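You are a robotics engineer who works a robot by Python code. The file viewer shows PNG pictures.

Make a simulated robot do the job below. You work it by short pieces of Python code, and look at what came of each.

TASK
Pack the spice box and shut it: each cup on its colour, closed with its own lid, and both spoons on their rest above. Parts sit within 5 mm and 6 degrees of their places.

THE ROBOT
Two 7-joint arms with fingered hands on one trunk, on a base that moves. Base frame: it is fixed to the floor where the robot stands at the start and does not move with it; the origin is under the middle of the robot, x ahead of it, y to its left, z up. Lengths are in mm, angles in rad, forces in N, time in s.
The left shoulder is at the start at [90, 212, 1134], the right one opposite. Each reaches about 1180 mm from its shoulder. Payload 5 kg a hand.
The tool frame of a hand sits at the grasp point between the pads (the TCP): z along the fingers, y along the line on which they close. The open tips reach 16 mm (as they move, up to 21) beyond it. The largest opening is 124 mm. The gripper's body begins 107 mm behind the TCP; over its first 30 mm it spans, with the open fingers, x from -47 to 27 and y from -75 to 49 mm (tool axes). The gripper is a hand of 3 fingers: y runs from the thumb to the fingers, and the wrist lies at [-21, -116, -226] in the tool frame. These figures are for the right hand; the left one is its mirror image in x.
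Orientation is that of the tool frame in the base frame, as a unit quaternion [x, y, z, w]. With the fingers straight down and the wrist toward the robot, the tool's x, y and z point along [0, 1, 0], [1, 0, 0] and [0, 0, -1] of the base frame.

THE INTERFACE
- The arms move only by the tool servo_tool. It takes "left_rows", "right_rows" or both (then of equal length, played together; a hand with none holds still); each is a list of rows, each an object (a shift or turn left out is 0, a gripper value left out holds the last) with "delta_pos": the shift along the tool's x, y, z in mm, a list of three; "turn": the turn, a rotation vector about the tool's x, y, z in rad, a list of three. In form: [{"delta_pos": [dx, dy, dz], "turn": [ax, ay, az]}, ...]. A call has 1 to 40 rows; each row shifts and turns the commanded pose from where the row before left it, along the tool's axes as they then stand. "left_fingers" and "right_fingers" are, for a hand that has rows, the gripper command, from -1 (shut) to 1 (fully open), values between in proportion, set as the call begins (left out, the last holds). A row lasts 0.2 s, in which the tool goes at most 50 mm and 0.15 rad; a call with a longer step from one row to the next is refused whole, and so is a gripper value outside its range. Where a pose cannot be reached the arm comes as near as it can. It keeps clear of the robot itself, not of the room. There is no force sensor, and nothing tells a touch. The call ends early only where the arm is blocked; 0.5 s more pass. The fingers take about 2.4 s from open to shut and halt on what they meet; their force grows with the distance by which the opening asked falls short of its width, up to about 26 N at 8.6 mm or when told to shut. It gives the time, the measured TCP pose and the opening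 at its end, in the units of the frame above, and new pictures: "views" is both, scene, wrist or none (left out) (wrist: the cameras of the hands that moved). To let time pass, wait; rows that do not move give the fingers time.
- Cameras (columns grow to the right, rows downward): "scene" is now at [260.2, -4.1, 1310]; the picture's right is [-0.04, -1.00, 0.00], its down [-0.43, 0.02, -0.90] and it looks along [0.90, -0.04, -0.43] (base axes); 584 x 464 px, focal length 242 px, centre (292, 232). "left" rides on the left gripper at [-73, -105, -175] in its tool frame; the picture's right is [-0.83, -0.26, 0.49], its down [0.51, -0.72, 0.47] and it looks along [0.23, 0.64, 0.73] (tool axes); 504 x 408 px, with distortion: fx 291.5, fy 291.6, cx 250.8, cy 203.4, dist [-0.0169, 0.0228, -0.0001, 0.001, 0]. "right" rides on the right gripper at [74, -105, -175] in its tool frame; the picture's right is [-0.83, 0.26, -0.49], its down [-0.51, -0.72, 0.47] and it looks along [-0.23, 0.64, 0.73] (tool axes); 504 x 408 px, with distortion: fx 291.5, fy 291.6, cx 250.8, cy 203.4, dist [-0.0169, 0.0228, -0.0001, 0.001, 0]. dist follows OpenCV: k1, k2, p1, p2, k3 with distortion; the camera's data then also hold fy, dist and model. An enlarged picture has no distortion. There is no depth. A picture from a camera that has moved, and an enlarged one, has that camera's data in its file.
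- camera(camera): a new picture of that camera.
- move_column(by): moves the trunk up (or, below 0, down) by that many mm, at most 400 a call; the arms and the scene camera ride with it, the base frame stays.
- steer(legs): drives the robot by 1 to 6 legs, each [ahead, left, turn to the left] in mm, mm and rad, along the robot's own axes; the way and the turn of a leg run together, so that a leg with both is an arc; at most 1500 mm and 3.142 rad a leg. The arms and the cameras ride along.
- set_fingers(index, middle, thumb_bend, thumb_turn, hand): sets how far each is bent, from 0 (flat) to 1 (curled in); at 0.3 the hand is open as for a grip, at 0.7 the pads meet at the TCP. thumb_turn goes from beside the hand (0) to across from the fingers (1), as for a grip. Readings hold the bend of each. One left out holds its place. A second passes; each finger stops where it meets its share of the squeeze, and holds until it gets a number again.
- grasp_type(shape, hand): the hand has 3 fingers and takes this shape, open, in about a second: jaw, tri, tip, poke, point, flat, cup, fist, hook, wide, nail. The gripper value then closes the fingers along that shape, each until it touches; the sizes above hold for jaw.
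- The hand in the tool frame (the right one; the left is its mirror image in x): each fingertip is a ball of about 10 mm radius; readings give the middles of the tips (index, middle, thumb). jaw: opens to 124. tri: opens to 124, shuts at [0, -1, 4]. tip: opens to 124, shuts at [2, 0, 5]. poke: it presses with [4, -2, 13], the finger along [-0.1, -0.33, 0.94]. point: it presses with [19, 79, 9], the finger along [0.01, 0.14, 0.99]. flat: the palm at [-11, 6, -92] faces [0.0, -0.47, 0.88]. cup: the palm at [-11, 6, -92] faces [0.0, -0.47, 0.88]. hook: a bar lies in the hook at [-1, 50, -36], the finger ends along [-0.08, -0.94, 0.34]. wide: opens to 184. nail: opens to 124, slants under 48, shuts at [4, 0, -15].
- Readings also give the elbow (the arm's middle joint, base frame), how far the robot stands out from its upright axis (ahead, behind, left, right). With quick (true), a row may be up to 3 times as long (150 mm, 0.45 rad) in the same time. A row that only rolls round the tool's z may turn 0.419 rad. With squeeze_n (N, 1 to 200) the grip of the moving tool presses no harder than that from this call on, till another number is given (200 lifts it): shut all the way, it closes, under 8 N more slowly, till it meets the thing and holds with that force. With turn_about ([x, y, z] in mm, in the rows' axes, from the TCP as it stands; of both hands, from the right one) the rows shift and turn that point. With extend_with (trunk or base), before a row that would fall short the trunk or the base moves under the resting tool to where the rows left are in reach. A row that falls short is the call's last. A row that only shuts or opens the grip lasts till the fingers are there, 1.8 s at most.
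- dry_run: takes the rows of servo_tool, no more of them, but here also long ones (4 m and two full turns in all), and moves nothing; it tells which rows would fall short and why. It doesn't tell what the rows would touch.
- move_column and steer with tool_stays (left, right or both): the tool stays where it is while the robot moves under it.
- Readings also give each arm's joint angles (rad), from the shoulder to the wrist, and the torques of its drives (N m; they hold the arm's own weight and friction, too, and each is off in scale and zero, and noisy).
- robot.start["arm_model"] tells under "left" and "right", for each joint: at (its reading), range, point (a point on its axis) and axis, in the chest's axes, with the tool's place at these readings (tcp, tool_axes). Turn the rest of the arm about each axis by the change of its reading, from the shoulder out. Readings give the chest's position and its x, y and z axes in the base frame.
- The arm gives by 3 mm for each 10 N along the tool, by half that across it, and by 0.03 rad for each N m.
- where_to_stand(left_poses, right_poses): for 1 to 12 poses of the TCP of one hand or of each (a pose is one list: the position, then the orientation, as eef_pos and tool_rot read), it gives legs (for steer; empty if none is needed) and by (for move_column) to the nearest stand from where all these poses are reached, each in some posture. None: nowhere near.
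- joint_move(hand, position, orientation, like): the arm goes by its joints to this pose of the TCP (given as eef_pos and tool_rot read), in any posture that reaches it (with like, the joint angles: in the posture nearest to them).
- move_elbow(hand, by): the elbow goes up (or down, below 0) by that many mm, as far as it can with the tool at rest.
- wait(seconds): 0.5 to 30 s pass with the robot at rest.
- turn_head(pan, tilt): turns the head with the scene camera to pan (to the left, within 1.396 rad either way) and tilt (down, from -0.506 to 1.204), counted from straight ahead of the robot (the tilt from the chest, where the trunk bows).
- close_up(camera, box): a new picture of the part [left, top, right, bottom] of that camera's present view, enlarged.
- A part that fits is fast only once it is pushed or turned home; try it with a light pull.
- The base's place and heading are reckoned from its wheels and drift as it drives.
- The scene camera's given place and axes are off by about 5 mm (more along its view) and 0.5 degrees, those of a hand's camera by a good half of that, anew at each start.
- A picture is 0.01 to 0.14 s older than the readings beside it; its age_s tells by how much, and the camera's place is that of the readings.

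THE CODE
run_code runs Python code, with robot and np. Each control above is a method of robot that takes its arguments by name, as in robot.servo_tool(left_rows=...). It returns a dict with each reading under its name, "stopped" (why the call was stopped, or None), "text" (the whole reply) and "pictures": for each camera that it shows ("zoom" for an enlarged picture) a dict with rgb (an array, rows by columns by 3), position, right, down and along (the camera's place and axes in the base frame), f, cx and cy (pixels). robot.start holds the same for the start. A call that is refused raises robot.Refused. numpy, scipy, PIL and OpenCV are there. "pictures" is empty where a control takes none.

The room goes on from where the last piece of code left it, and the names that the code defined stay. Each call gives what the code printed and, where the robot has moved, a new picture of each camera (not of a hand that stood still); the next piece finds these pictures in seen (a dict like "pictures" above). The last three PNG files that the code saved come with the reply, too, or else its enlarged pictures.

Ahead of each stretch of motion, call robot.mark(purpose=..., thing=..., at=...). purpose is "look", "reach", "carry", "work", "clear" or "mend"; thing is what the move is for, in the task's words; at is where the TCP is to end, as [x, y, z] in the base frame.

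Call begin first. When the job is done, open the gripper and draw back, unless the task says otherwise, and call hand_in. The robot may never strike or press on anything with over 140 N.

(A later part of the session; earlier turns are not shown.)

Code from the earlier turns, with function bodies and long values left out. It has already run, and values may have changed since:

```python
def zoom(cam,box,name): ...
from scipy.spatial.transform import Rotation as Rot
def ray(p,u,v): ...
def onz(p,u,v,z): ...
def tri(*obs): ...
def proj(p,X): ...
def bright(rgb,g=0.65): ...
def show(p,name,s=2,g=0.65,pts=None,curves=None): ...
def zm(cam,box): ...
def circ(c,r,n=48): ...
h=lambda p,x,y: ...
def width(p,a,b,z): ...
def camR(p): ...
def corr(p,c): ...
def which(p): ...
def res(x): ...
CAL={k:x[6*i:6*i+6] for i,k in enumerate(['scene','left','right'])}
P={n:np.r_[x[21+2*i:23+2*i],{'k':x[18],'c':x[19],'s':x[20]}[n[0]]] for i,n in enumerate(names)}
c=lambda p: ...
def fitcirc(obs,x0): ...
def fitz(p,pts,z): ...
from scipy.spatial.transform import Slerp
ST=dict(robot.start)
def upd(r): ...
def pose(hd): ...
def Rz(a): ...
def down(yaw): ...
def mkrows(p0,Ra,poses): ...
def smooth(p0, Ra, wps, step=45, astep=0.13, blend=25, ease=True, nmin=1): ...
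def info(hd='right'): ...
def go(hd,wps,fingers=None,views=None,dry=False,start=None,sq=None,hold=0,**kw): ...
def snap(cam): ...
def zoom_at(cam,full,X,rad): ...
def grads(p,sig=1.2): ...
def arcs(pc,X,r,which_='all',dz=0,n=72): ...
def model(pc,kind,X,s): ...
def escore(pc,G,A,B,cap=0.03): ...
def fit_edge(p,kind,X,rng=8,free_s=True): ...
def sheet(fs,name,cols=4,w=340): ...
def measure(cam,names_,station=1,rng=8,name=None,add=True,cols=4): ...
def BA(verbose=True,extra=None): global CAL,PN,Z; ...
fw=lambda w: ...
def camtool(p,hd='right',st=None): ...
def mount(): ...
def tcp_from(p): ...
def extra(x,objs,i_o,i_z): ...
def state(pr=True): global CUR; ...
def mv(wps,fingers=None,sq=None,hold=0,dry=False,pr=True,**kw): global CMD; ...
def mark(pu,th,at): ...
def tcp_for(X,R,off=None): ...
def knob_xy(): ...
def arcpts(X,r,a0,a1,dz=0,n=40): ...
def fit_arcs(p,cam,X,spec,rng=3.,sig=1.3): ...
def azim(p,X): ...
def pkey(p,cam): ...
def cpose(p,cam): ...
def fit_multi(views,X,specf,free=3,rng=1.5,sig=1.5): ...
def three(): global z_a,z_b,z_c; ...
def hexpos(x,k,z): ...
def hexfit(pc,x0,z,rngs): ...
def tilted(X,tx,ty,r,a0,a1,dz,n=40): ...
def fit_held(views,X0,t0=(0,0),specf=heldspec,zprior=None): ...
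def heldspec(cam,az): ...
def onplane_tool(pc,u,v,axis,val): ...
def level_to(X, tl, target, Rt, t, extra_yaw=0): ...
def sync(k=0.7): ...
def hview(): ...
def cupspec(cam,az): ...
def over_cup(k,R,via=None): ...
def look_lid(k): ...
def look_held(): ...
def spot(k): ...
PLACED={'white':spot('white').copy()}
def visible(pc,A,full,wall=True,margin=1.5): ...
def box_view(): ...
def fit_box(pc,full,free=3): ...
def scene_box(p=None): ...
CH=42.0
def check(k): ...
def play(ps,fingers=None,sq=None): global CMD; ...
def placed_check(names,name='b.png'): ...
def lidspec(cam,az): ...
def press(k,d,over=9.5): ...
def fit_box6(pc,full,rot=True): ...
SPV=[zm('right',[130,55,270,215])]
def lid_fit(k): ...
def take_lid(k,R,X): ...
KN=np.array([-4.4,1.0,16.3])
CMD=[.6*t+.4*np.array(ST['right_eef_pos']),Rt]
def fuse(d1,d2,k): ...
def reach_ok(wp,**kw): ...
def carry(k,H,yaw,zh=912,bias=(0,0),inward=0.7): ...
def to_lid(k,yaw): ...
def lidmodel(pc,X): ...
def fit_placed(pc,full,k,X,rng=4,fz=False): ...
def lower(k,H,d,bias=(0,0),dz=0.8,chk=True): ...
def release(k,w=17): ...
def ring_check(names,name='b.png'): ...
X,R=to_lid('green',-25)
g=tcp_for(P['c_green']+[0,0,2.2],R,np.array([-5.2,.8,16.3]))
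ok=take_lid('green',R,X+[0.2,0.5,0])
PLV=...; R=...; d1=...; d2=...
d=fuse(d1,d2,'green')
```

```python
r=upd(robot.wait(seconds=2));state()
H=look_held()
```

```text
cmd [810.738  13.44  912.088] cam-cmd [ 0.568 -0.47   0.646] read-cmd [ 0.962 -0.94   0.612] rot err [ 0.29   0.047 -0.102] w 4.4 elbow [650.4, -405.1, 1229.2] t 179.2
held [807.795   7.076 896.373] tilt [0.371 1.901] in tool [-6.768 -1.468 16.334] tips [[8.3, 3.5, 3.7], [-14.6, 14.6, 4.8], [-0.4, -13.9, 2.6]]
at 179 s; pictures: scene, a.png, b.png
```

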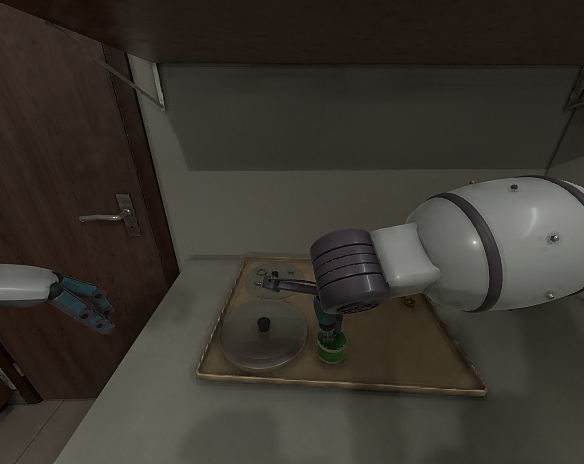

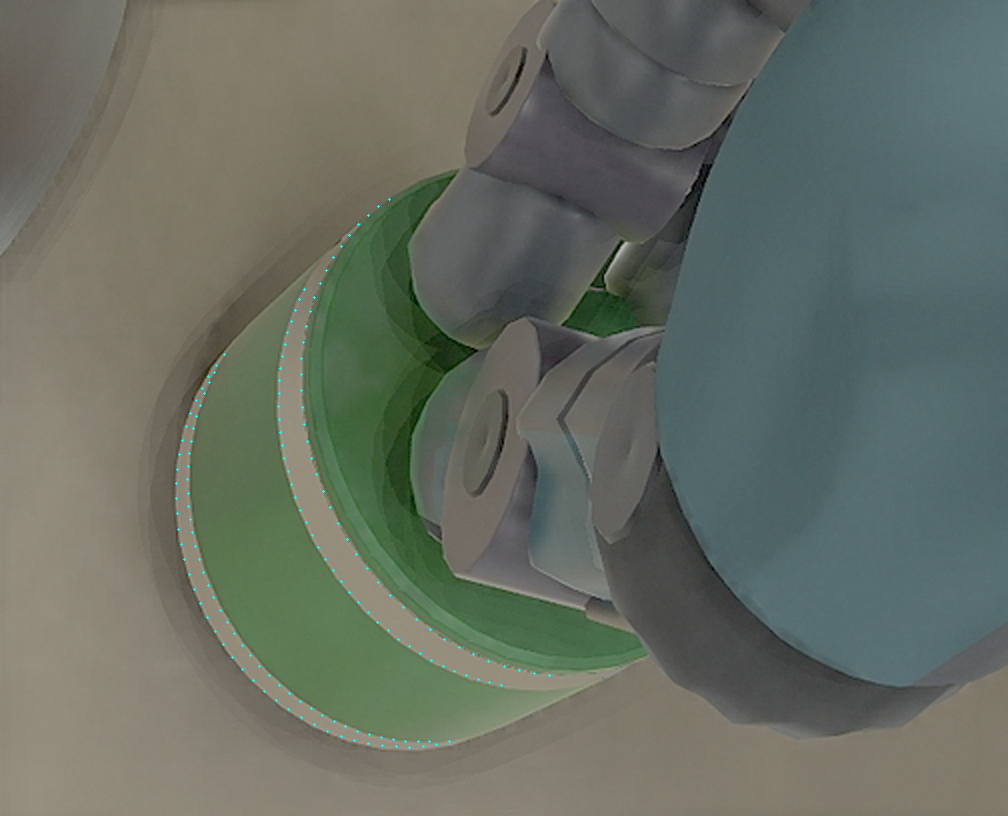

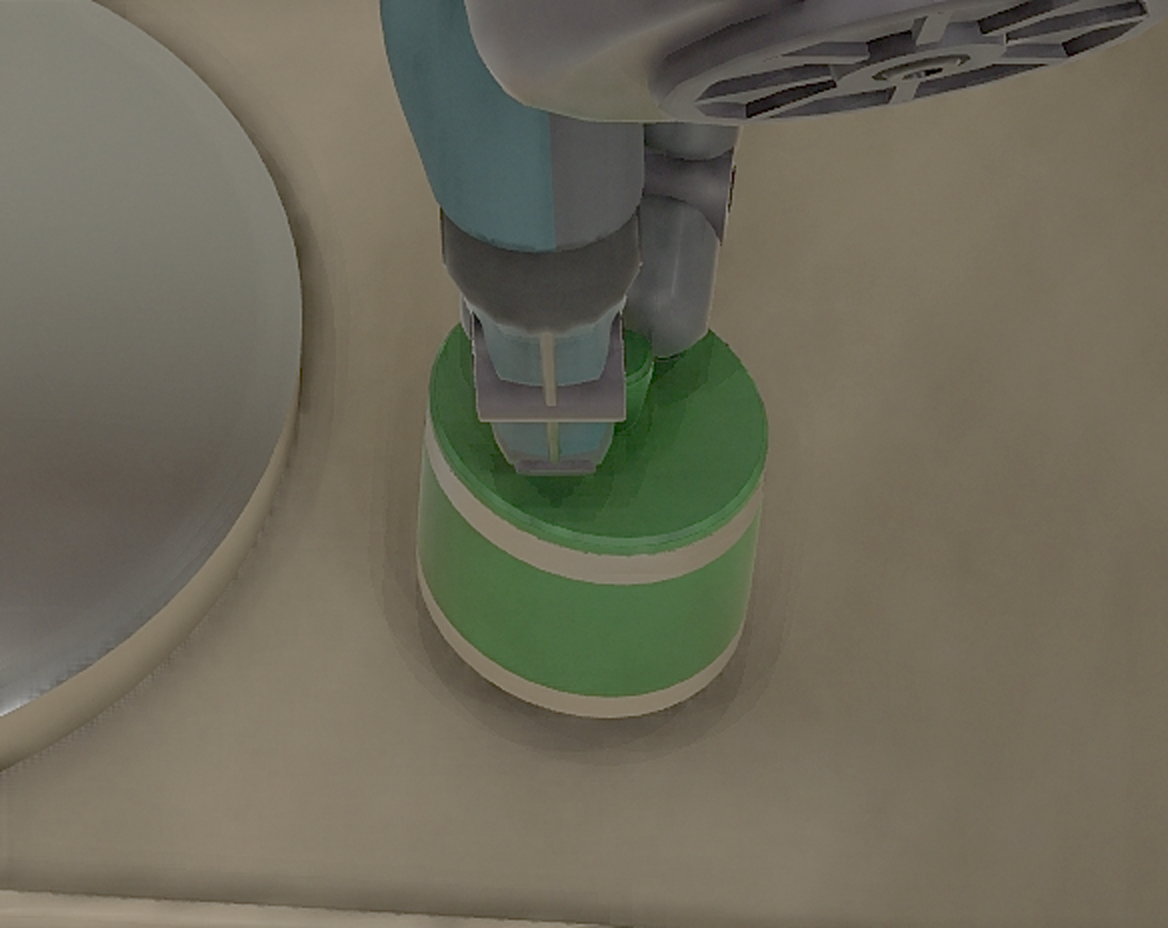

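```python
sync();carry('green',H,-97,inward=8)
H,d,rot=check('green')
pb,full,d=ring_check(['red','yellow','white','orange','black','brown'],'c.png')
```

```text
cmd [1070.581 -550.863  970.416] cam-cmd [ 0.821 -1.845  2.137] read-cmd [-0.981 -0.537  1.684] rot err [0.081 0.093 0.162] w 4.5 elbow [621.8, -440.1, 1208.4] t 184.1
[977.0, 289.0, 774.0, 722.0] [-0.731, 2.288, 1.208, 1.002, 1.141, -1.67, 1.789]
held [1065.385 -551.153  956.163] tilt [-0.529  0.387] in tool [-6.236 -1.339 16.328] tips [[9.5, 3.4, 4.5], [-16.0, 13.3, 4.7], [1.3, -12.5, 2.8]]
box [ 1.987 -2.598 -0.06 ] [-0.032 -0.01   0.019] 151
top-spot [ -8.527   2.144 110.923] bottom-spot [-8.81   1.756 68.926]
box [ 2.008 -2.586 -0.051] [-0.024 -0.023  0.03 ] 151
red [ 0.409 -0.823] 79
yellow [ 2.539 -0.025] 70
white [0.442 1.554] 63
orange [ 0.861 -3.398] 108
black hidden
brown hidden
at 184 s; pictures: scene, right, a.png, b.png, c.png
```

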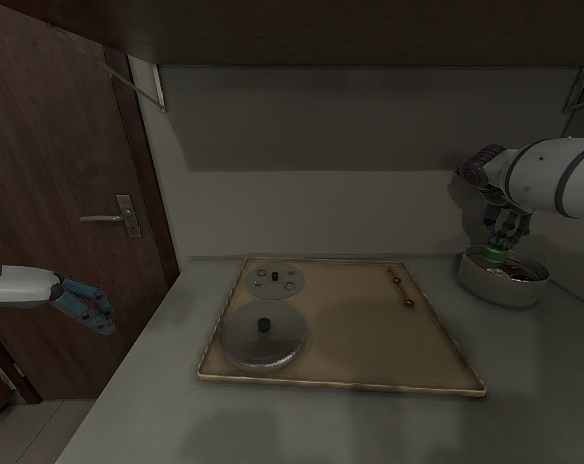

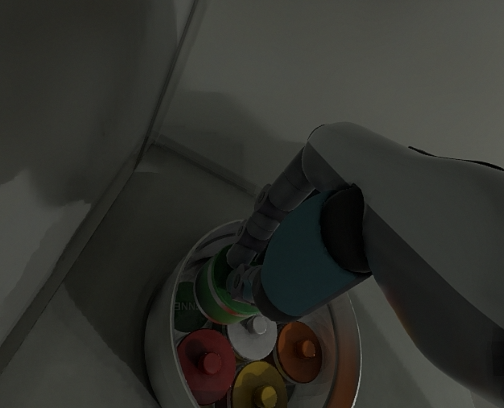

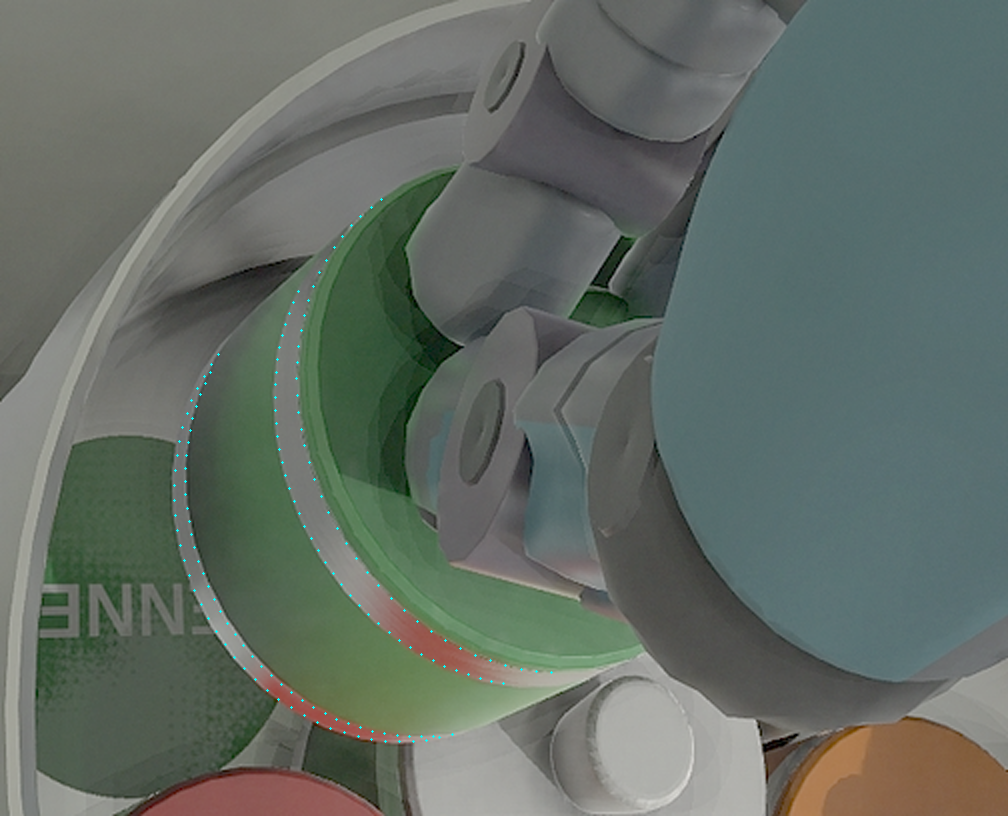

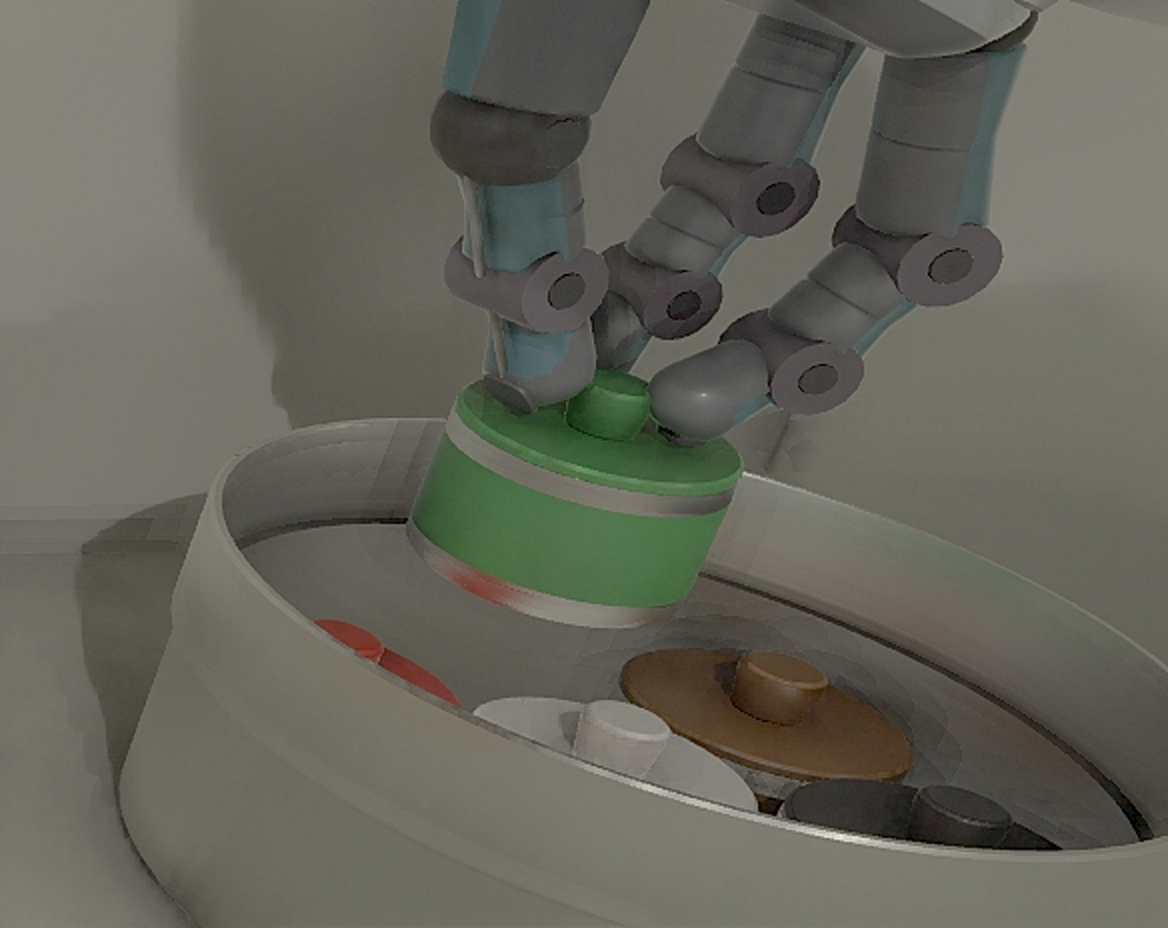

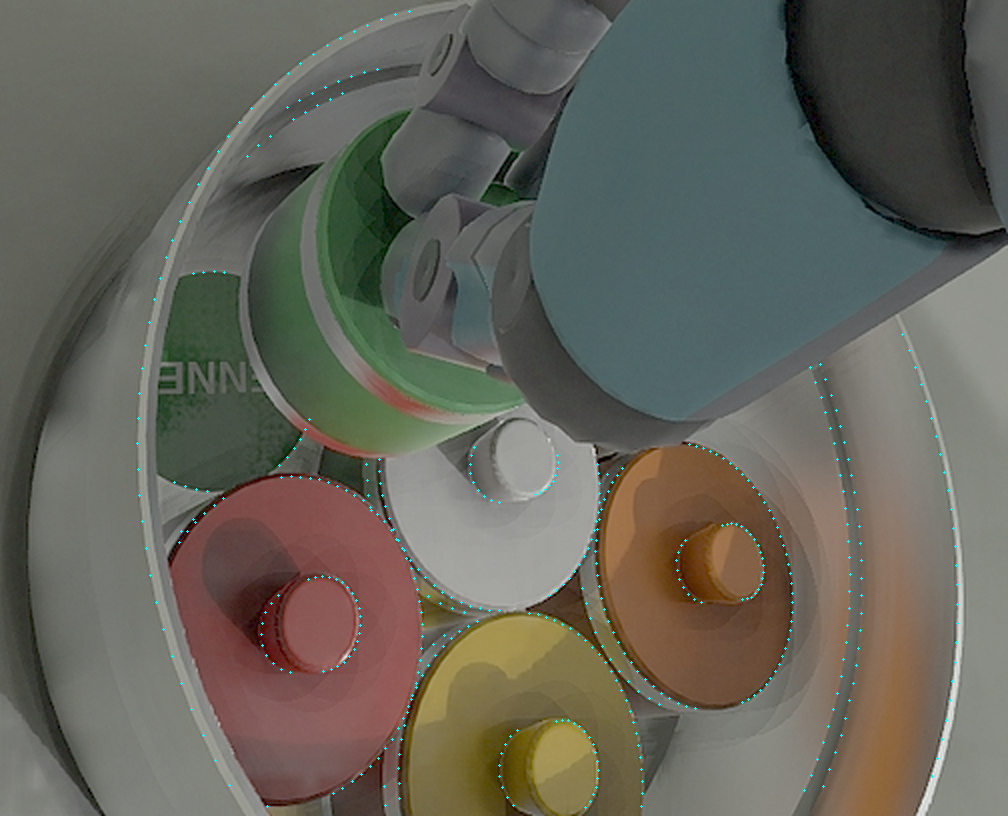

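```python
print('wall',[onz(full,u,v,843) for u,v in[(8,345),(65,265),(128,178)]],[onz(full,u,v,843) for u,v in[(0,340),(60,262),(120,178)]],full['position'])
ps=corr(zm('scene',[468,232,540,290]),CAL['scene'])
X,tl=H[:2];cur=[]
Xg,tl2,A=fit_held([(ps,'scene')],X-d+[0,0,-1.2],zprior=(X-d)[2]-1.2);cur+=A;print('green',Xg-spot('green'),np.degrees(tl2))
for k,o in(('brown',[.95,1.2,0]),('white',[.8,1.5,0])):
    spec=lambda c,az:[(28.4,az+75,az+285,-.6),(7.9,az+60,az+300,13.3),(7.9,az-60,az+60,12.5)] if k=='white' else [(28.4,az+75,az+285,-.6),(28.6,az-60,az+70,-2.4),(7.9,az+60,az+300,13.3)]
    Xk,A=fit_multi([(ps,'scene')],spot(k)+o+[0,0,CH],spec,free=2,rng=3.2);cur+=A;print(k,Xk-spot(k)-o)
show(ps,'a.png',g=.5,curves=cur)
```

```text
wall [array([1201.078, -482.296,  843.   ]), array([1197.339, -552.436,  843.   ]), array([1188.929, -673.46 ,  843.   ])] [array([1207.703, -484.243,  843.   ]), array([1202.358, -553.548,  843.   ]), array([1196.56, -668.59,  843.  ])] [1154.515 -449.28  1149.481]
green [-11.627   5.18  109.688] [-2.489 -2.534]
brown [-1.304  3.859 42.   ]
white [-0.021  3.371 42.   ]
at 184 s; pictures: a.png
```

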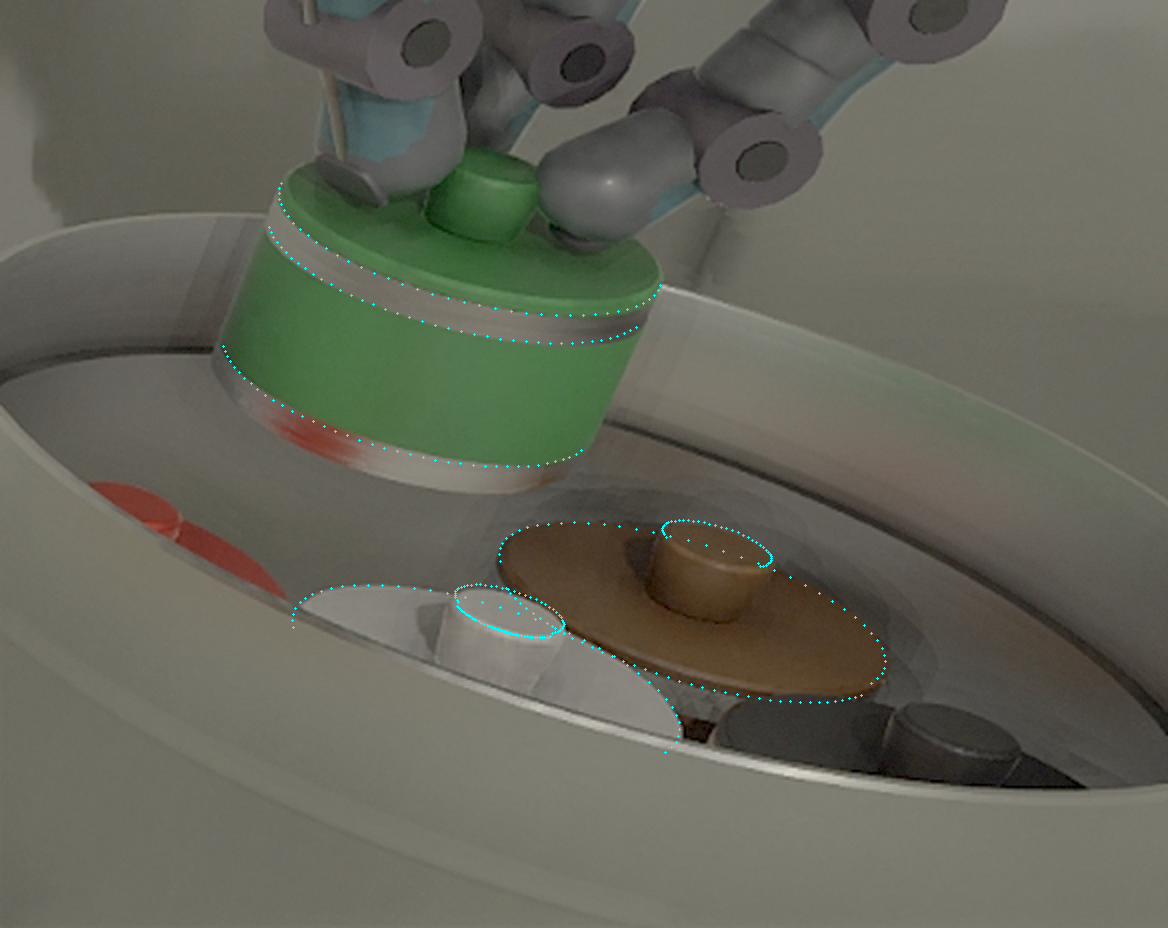

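```python
import inspect
X,tl,t,Rt=H
s=spot('green')+d+[1.2,0.7,CH+2.2]
g,Rn=level_to(X,tl*0.8,s,Rt,t)
print(g,CMD[0],g-CMD[0])
h=CMD[0][2]-g[2]
wp=[(g+[0,0,h-6],Rn),(g+[0,0,46],Rn)]
assert reach_ok(wp+[(g,Rn)],step=7,blend=3)
mark('carry','green cup',g)
mv(wp,step=7,blend=3)
GG=(g.copy(),Rn.copy())
H,d,rot=check('green')
```

```text
[1080.24  -552.417  903.722] [1070.581 -550.863  970.416] [  9.659  -1.554 -66.693]
cmd [1080.24  -552.417  949.722] cam-cmd [ 0.118 -0.063 -0.002] read-cmd [-0.44   1.317  1.578] rot err [ 0.186 -0.152  0.157] w 4.5 elbow [627.0, -434.7, 1201.7] t 185.9
held [1074.439 -550.774  933.306] tilt [-0.006  0.366] in tool [-6.295 -1.329 16.31 ] tips [[9.5, 3.4, 4.5], [-16.0, 13.3, 4.7], [1.3, -12.5, 2.8]]
box [ 1.844 -1.054 -1.637] [-0.072 -0.073  0.098] 111
top-spot [ 0.671  0.979 89.642] bottom-spot [ 0.403  0.975 47.643]
at 186 s; pictures: scene, right, a.png, b.png, c.png
```

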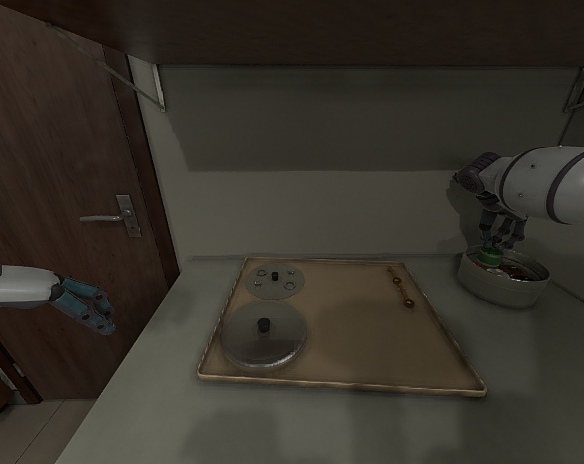

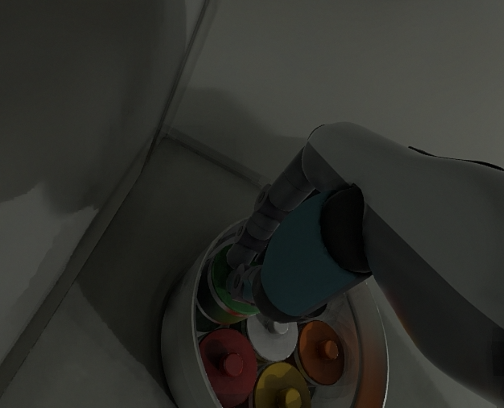

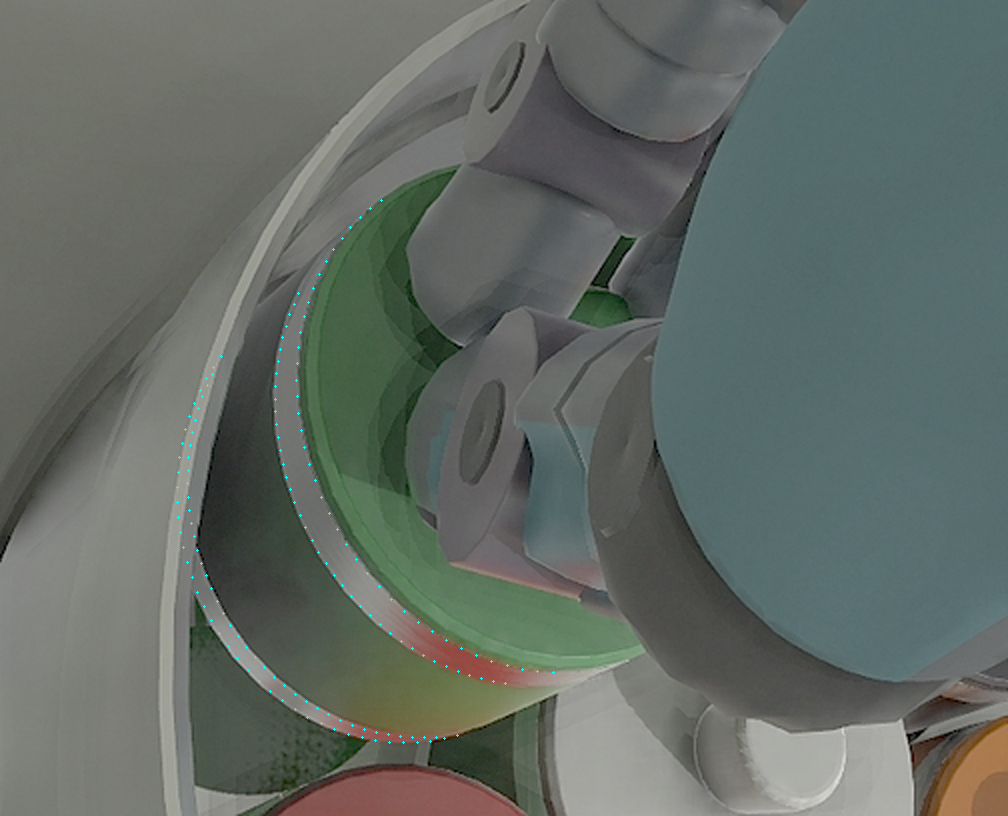

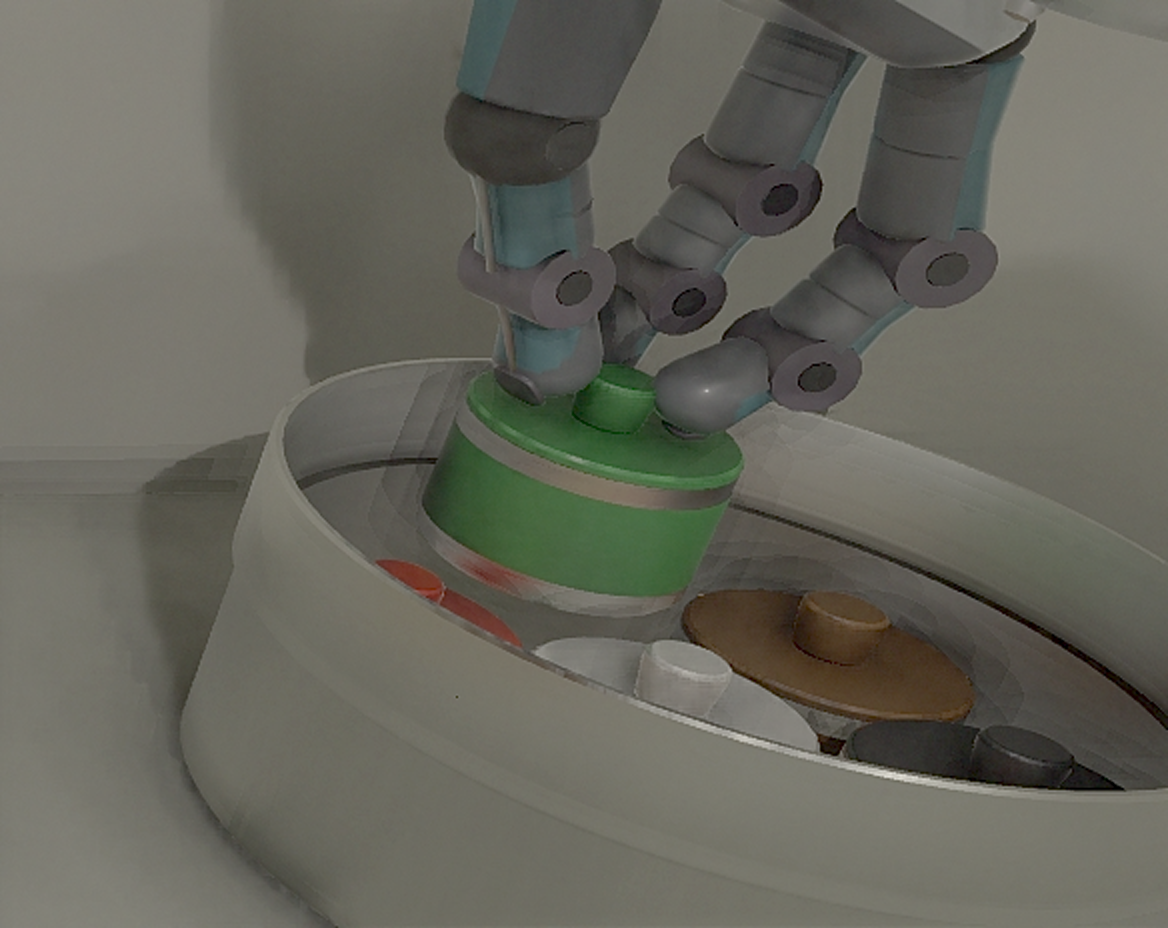

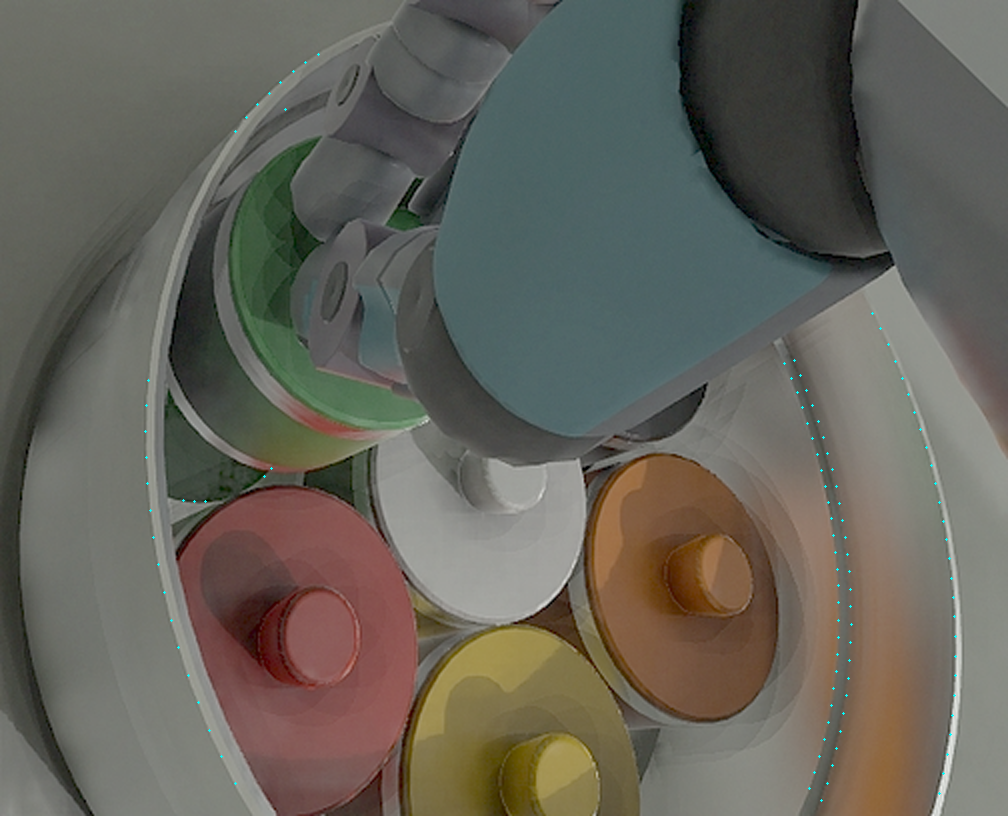

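```python
g=GG[0]+[0.4,-0.2,0.3];Rn=GG[1]
mark('carry','green cup',g)
mv([(g+[0,0,42],Rn),(g+[0,0,30],Rn),(g,Rn)],step=5,blend=2,hold=1)
print(ST['right_fingertips'],ST['right_joint torques'])
ph=hview();show(ph,'a.png',g=.5)
pb,full=box_view();d2,rot,A=fit_box6(pb,full);print('box',d2,rot,len(A));show(pb,'c.png',g=.5,curves=[A])
t2,R2=tcp_from(CUR);X2=t2+R2@[-6.9,-.5,17.8];print(X2-d2-spot('green'))
s=snap('scene');show(zoom_at('scene',s,X2,45),'b.png',g=.5)
```

```text
cmd [1080.64  -552.617  904.022] cam-cmd [-0.292 -1.659  1.436] read-cmd [0.56  0.617 1.678] rot err [ 0.157 -0.163  0.182] w 4.8 elbow [629.5, -433.8, 1180.6] t 188.8
[[9.0, 3.9, 2.8], [-16.0, 13.3, 4.7], [0.3, -13.5, 3.1]] [41.77, 5.72, 15.63, -3.26, -1.28, -0.22, 0.61]
box [ 0.782 -1.779  0.214] [-0.025 -0.131 -0.187] 53
[ 1.041 -0.888 42.047]
at 189 s; pictures: scene, right, a.png, c.png, b.png
```

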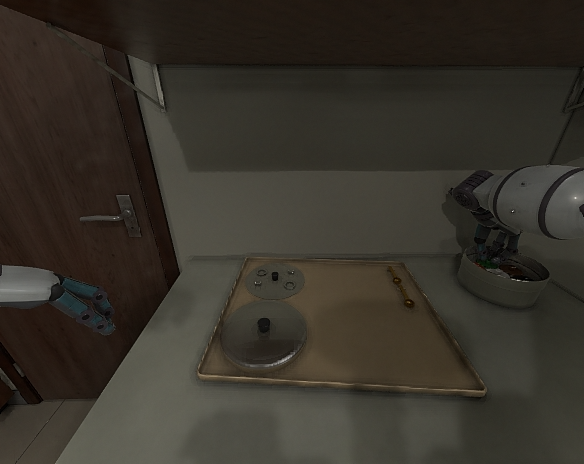

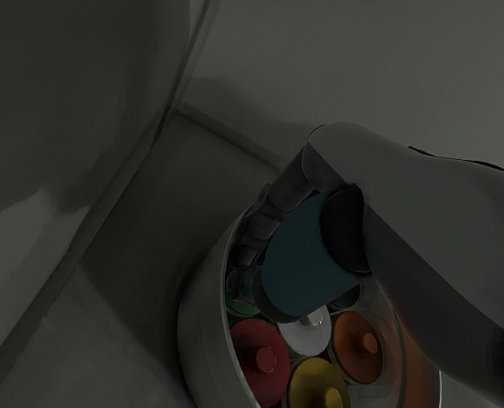

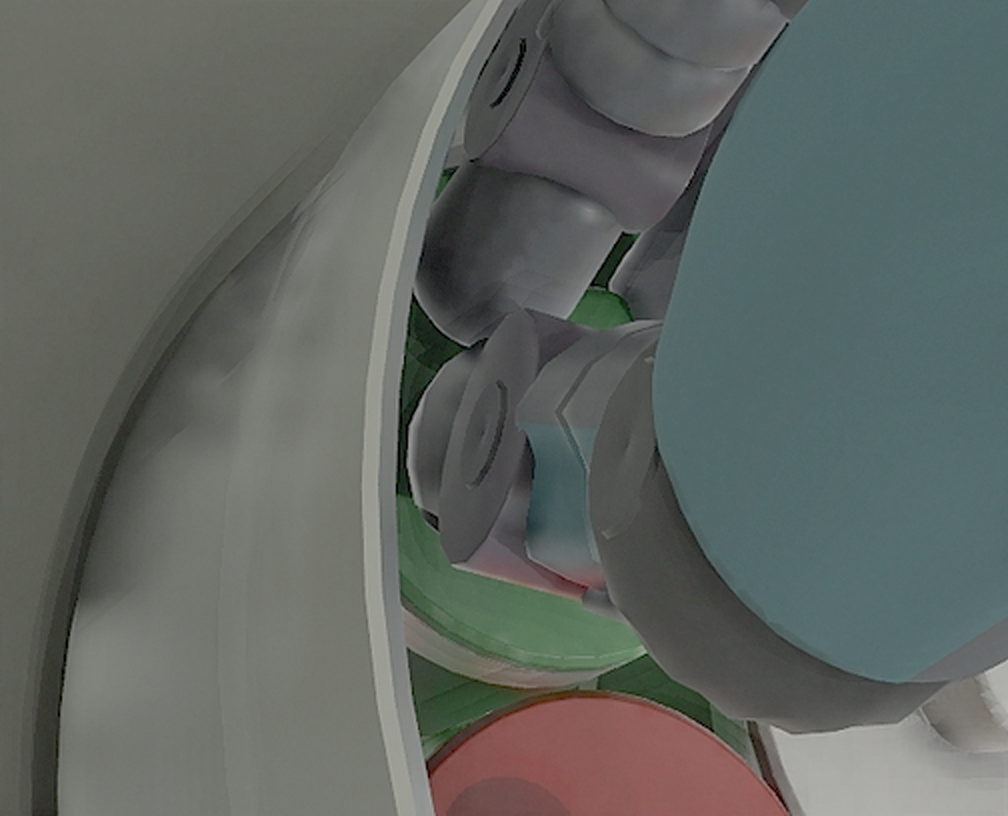

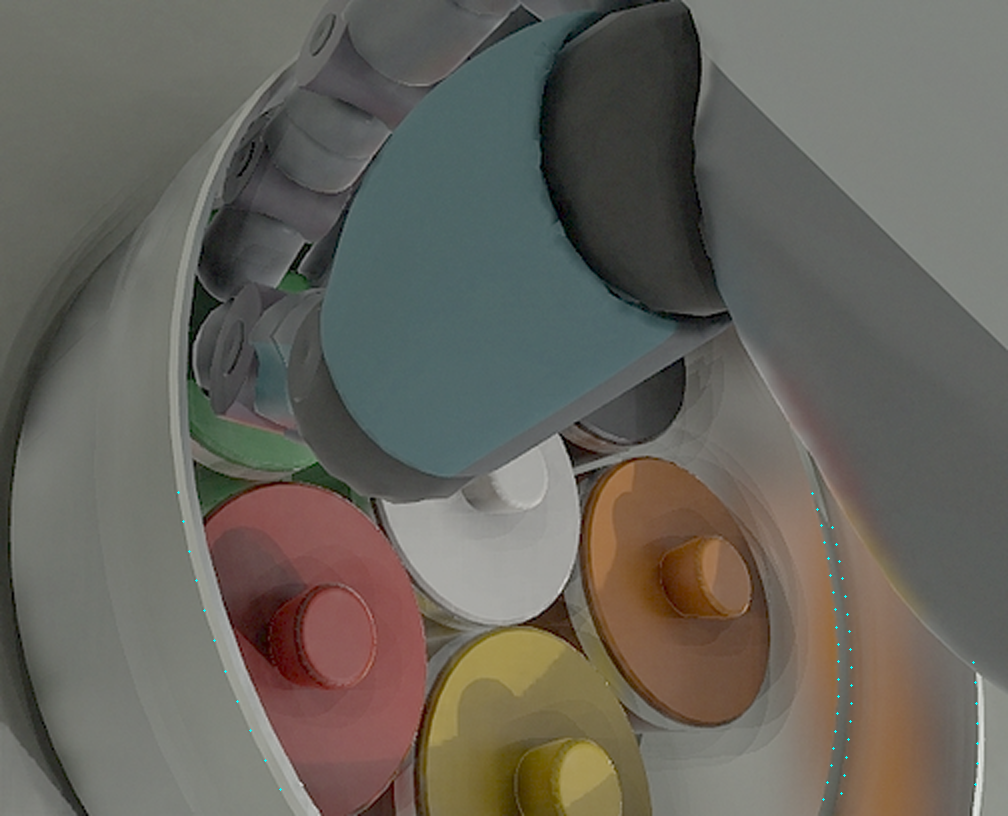

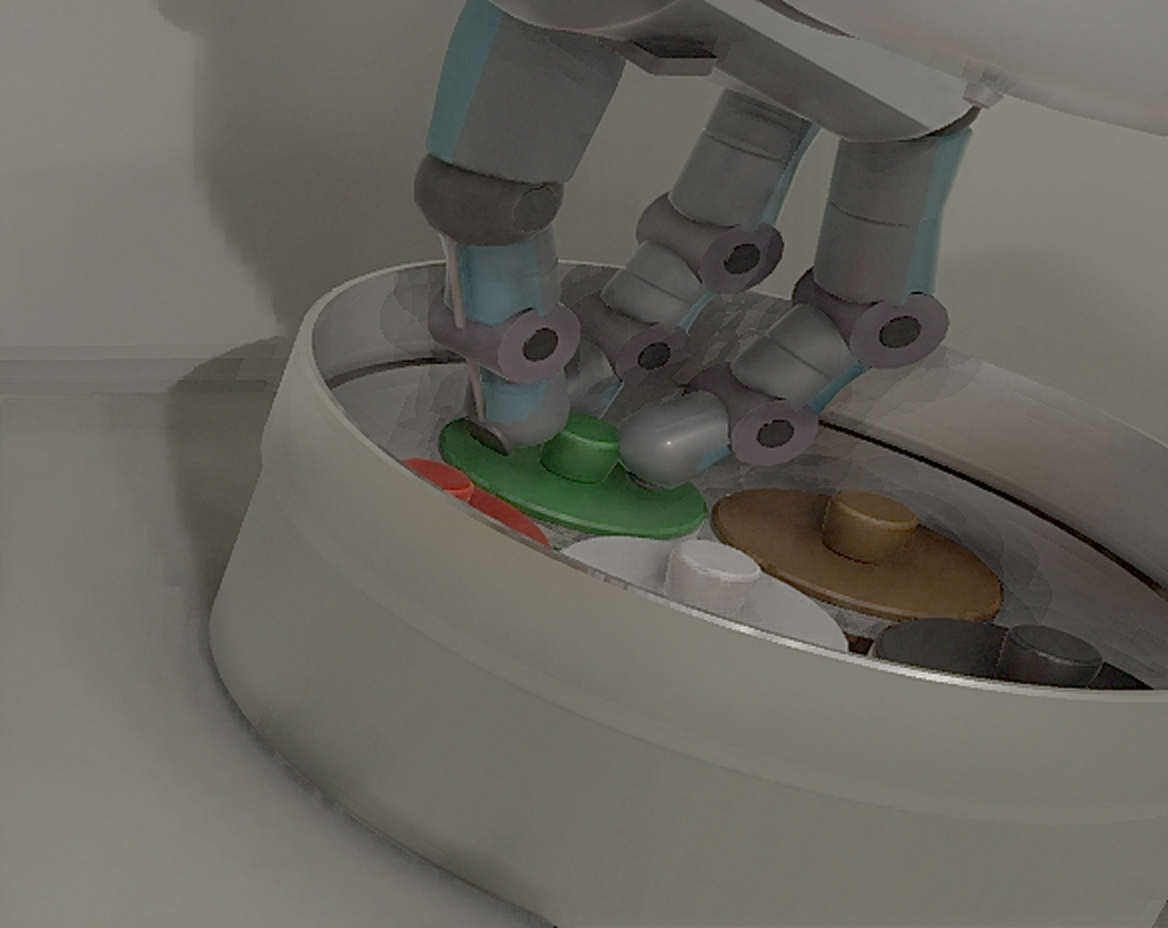

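```python
PLACED['green']=spot('green')+[1,-.8,0]
print(PLACED)
release('green cup',w=16)
pb,full,d=ring_check(['white','red','yellow','orange','black','green','brown'],'a.png')
s=snap('scene');show(zoom_at('scene',s,spot('white')+[0,0,45],75),'b.png',g=.5)
```

```text
{'red': array([1054.231, -495.03 ,  845.3  ]), 'yellow': array([ 996.606, -482.08 ,  845.3  ]), 'white': array([1014.55, -537.5 ,  845.3 ]), 'orange': array([ 955.976, -530.401,  845.3  ]), 'black': array([ 976.669, -587.07 ,  845.3  ]), 'brown': array([1033.345, -594.37 ,  845.3  ]), 'green': array([1072.924, -551.499,  845.3  ])}
cmd [1080.64  -552.617  952.022] cam-cmd [0.238 0.162 0.926] read-cmd [-0.54   0.717  0.878] rot err [ 0.285 -0.153  0.165] w 15.4 elbow [625.5, -434.5, 1201.7] t 190.8
[[9.5, 16.5, 5.2], [-15.6, 17.3, 5.4], [0.1, -18.2, 4.1]]
box [ 1.899 -0.875 -0.758] [-0.069 -0.076  0.001] 106
white [0.483 1.857] 56
red [ 0.561 -0.68 ] 75
yellow [2.542 0.076] 56
orange [ 0.933 -3.124] 106
black hidden
green [-0.252  0.081] 20
brown hidden
at 191 s; pictures: scene, right, a.png, b.png
```

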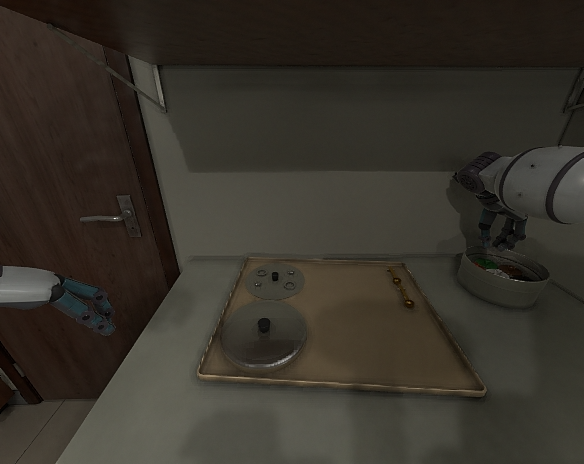

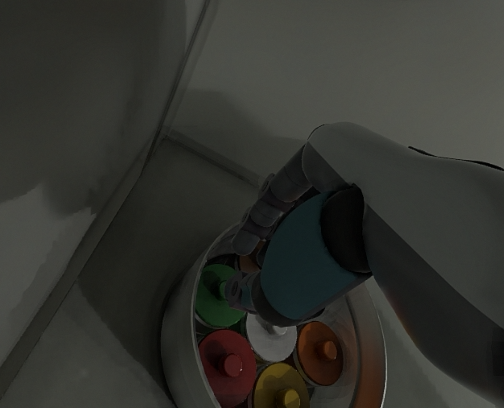

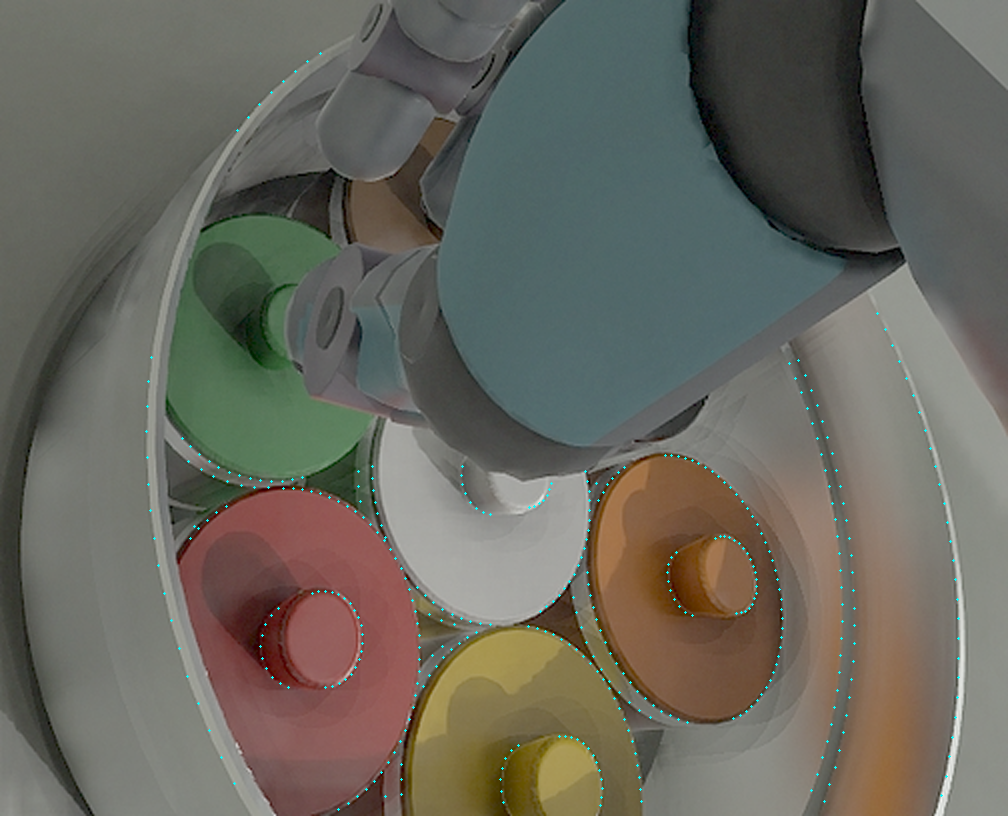

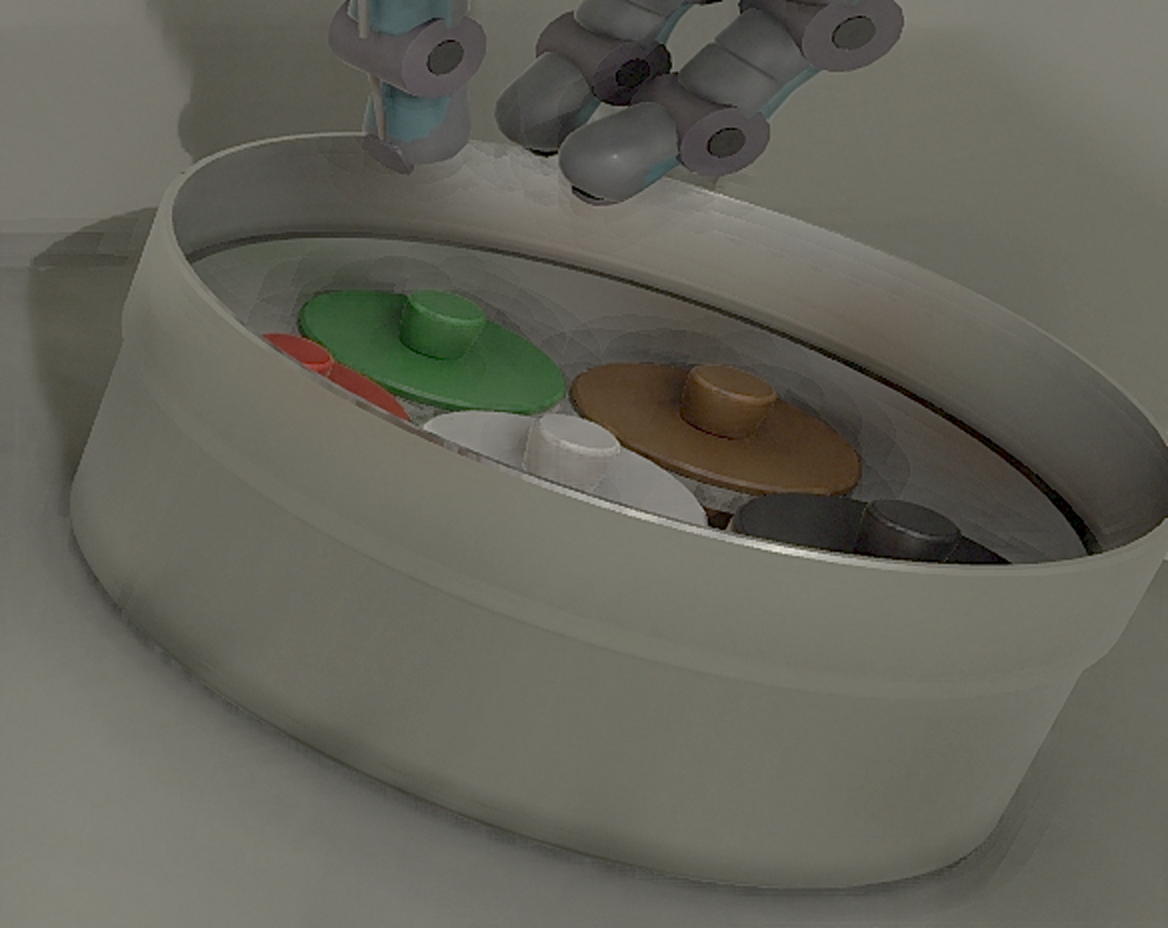

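```python
print(KN)
PLACED['green']=spot('green')+[-.2,0,0]
dd=np.array([1.3,-1.0,0])
Xb=spot('black')+dd+[2.7,-3.2,CH]
R=down(-19)
g=tcp_for(Xb+[0,0,1.2],R)
print(g)
hov=g+[0,0,48]
mid=(CMD[0]+hov)/2+[0,0,10]
Rm=Slerp([0,1],Rot.from_matrix([CMD[1],R]))(.5).as_matrix()
wp=[(mid,Rm),(hov,R)]
assert reach_ok(wp+[(g,R)],step=25,blend=15)
mark('mend','black cup, dragged off its spot',g)
mv(wp,fingers=fw(19),step=25,blend=15)
print(ST['stands out'],ST['right_fingertips'])
pb,full,d=ring_check(['white','red','yellow','orange','black','green','brown'],'a.png')
s=snap('scene');show(zoom_at('scene',s,spot('white')+[0,0,45],75),'b.png',g=.5)
```

```text
[-4.4  1.  16.3]
[ 978.256 -583.485  904.8  ]
cmd [ 978.256 -583.485  952.8  ] cam-cmd [-2.251  0.338  0.891] read-cmd [-1.156  0.085  1.   ] rot err [ 0.153 -0.259  0.082] w 18.6 elbow [417.1, -562.0, 1170.4] t 193.9
[843.0, 289.0, 774.0, 784.0] [[9.2, 18.9, 4.9], [-15.5, 18.3, 5.2], [0.5, -19.8, 3.8]]
box [-0.469 -0.376  0.266] [0.028 0.197 0.102] 265
white [0.991 1.842] 113
red [ 0.808 -0.613] 111
yellow [1.999 0.412] 120
orange [ 0.523 -3.208] 105
black [ 2.251 -3.086] 46
green [-0.713 -0.566] 110
brown [0.868 0.777] 52
at 194 s; pictures: scene, right, a.png, b.png
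```

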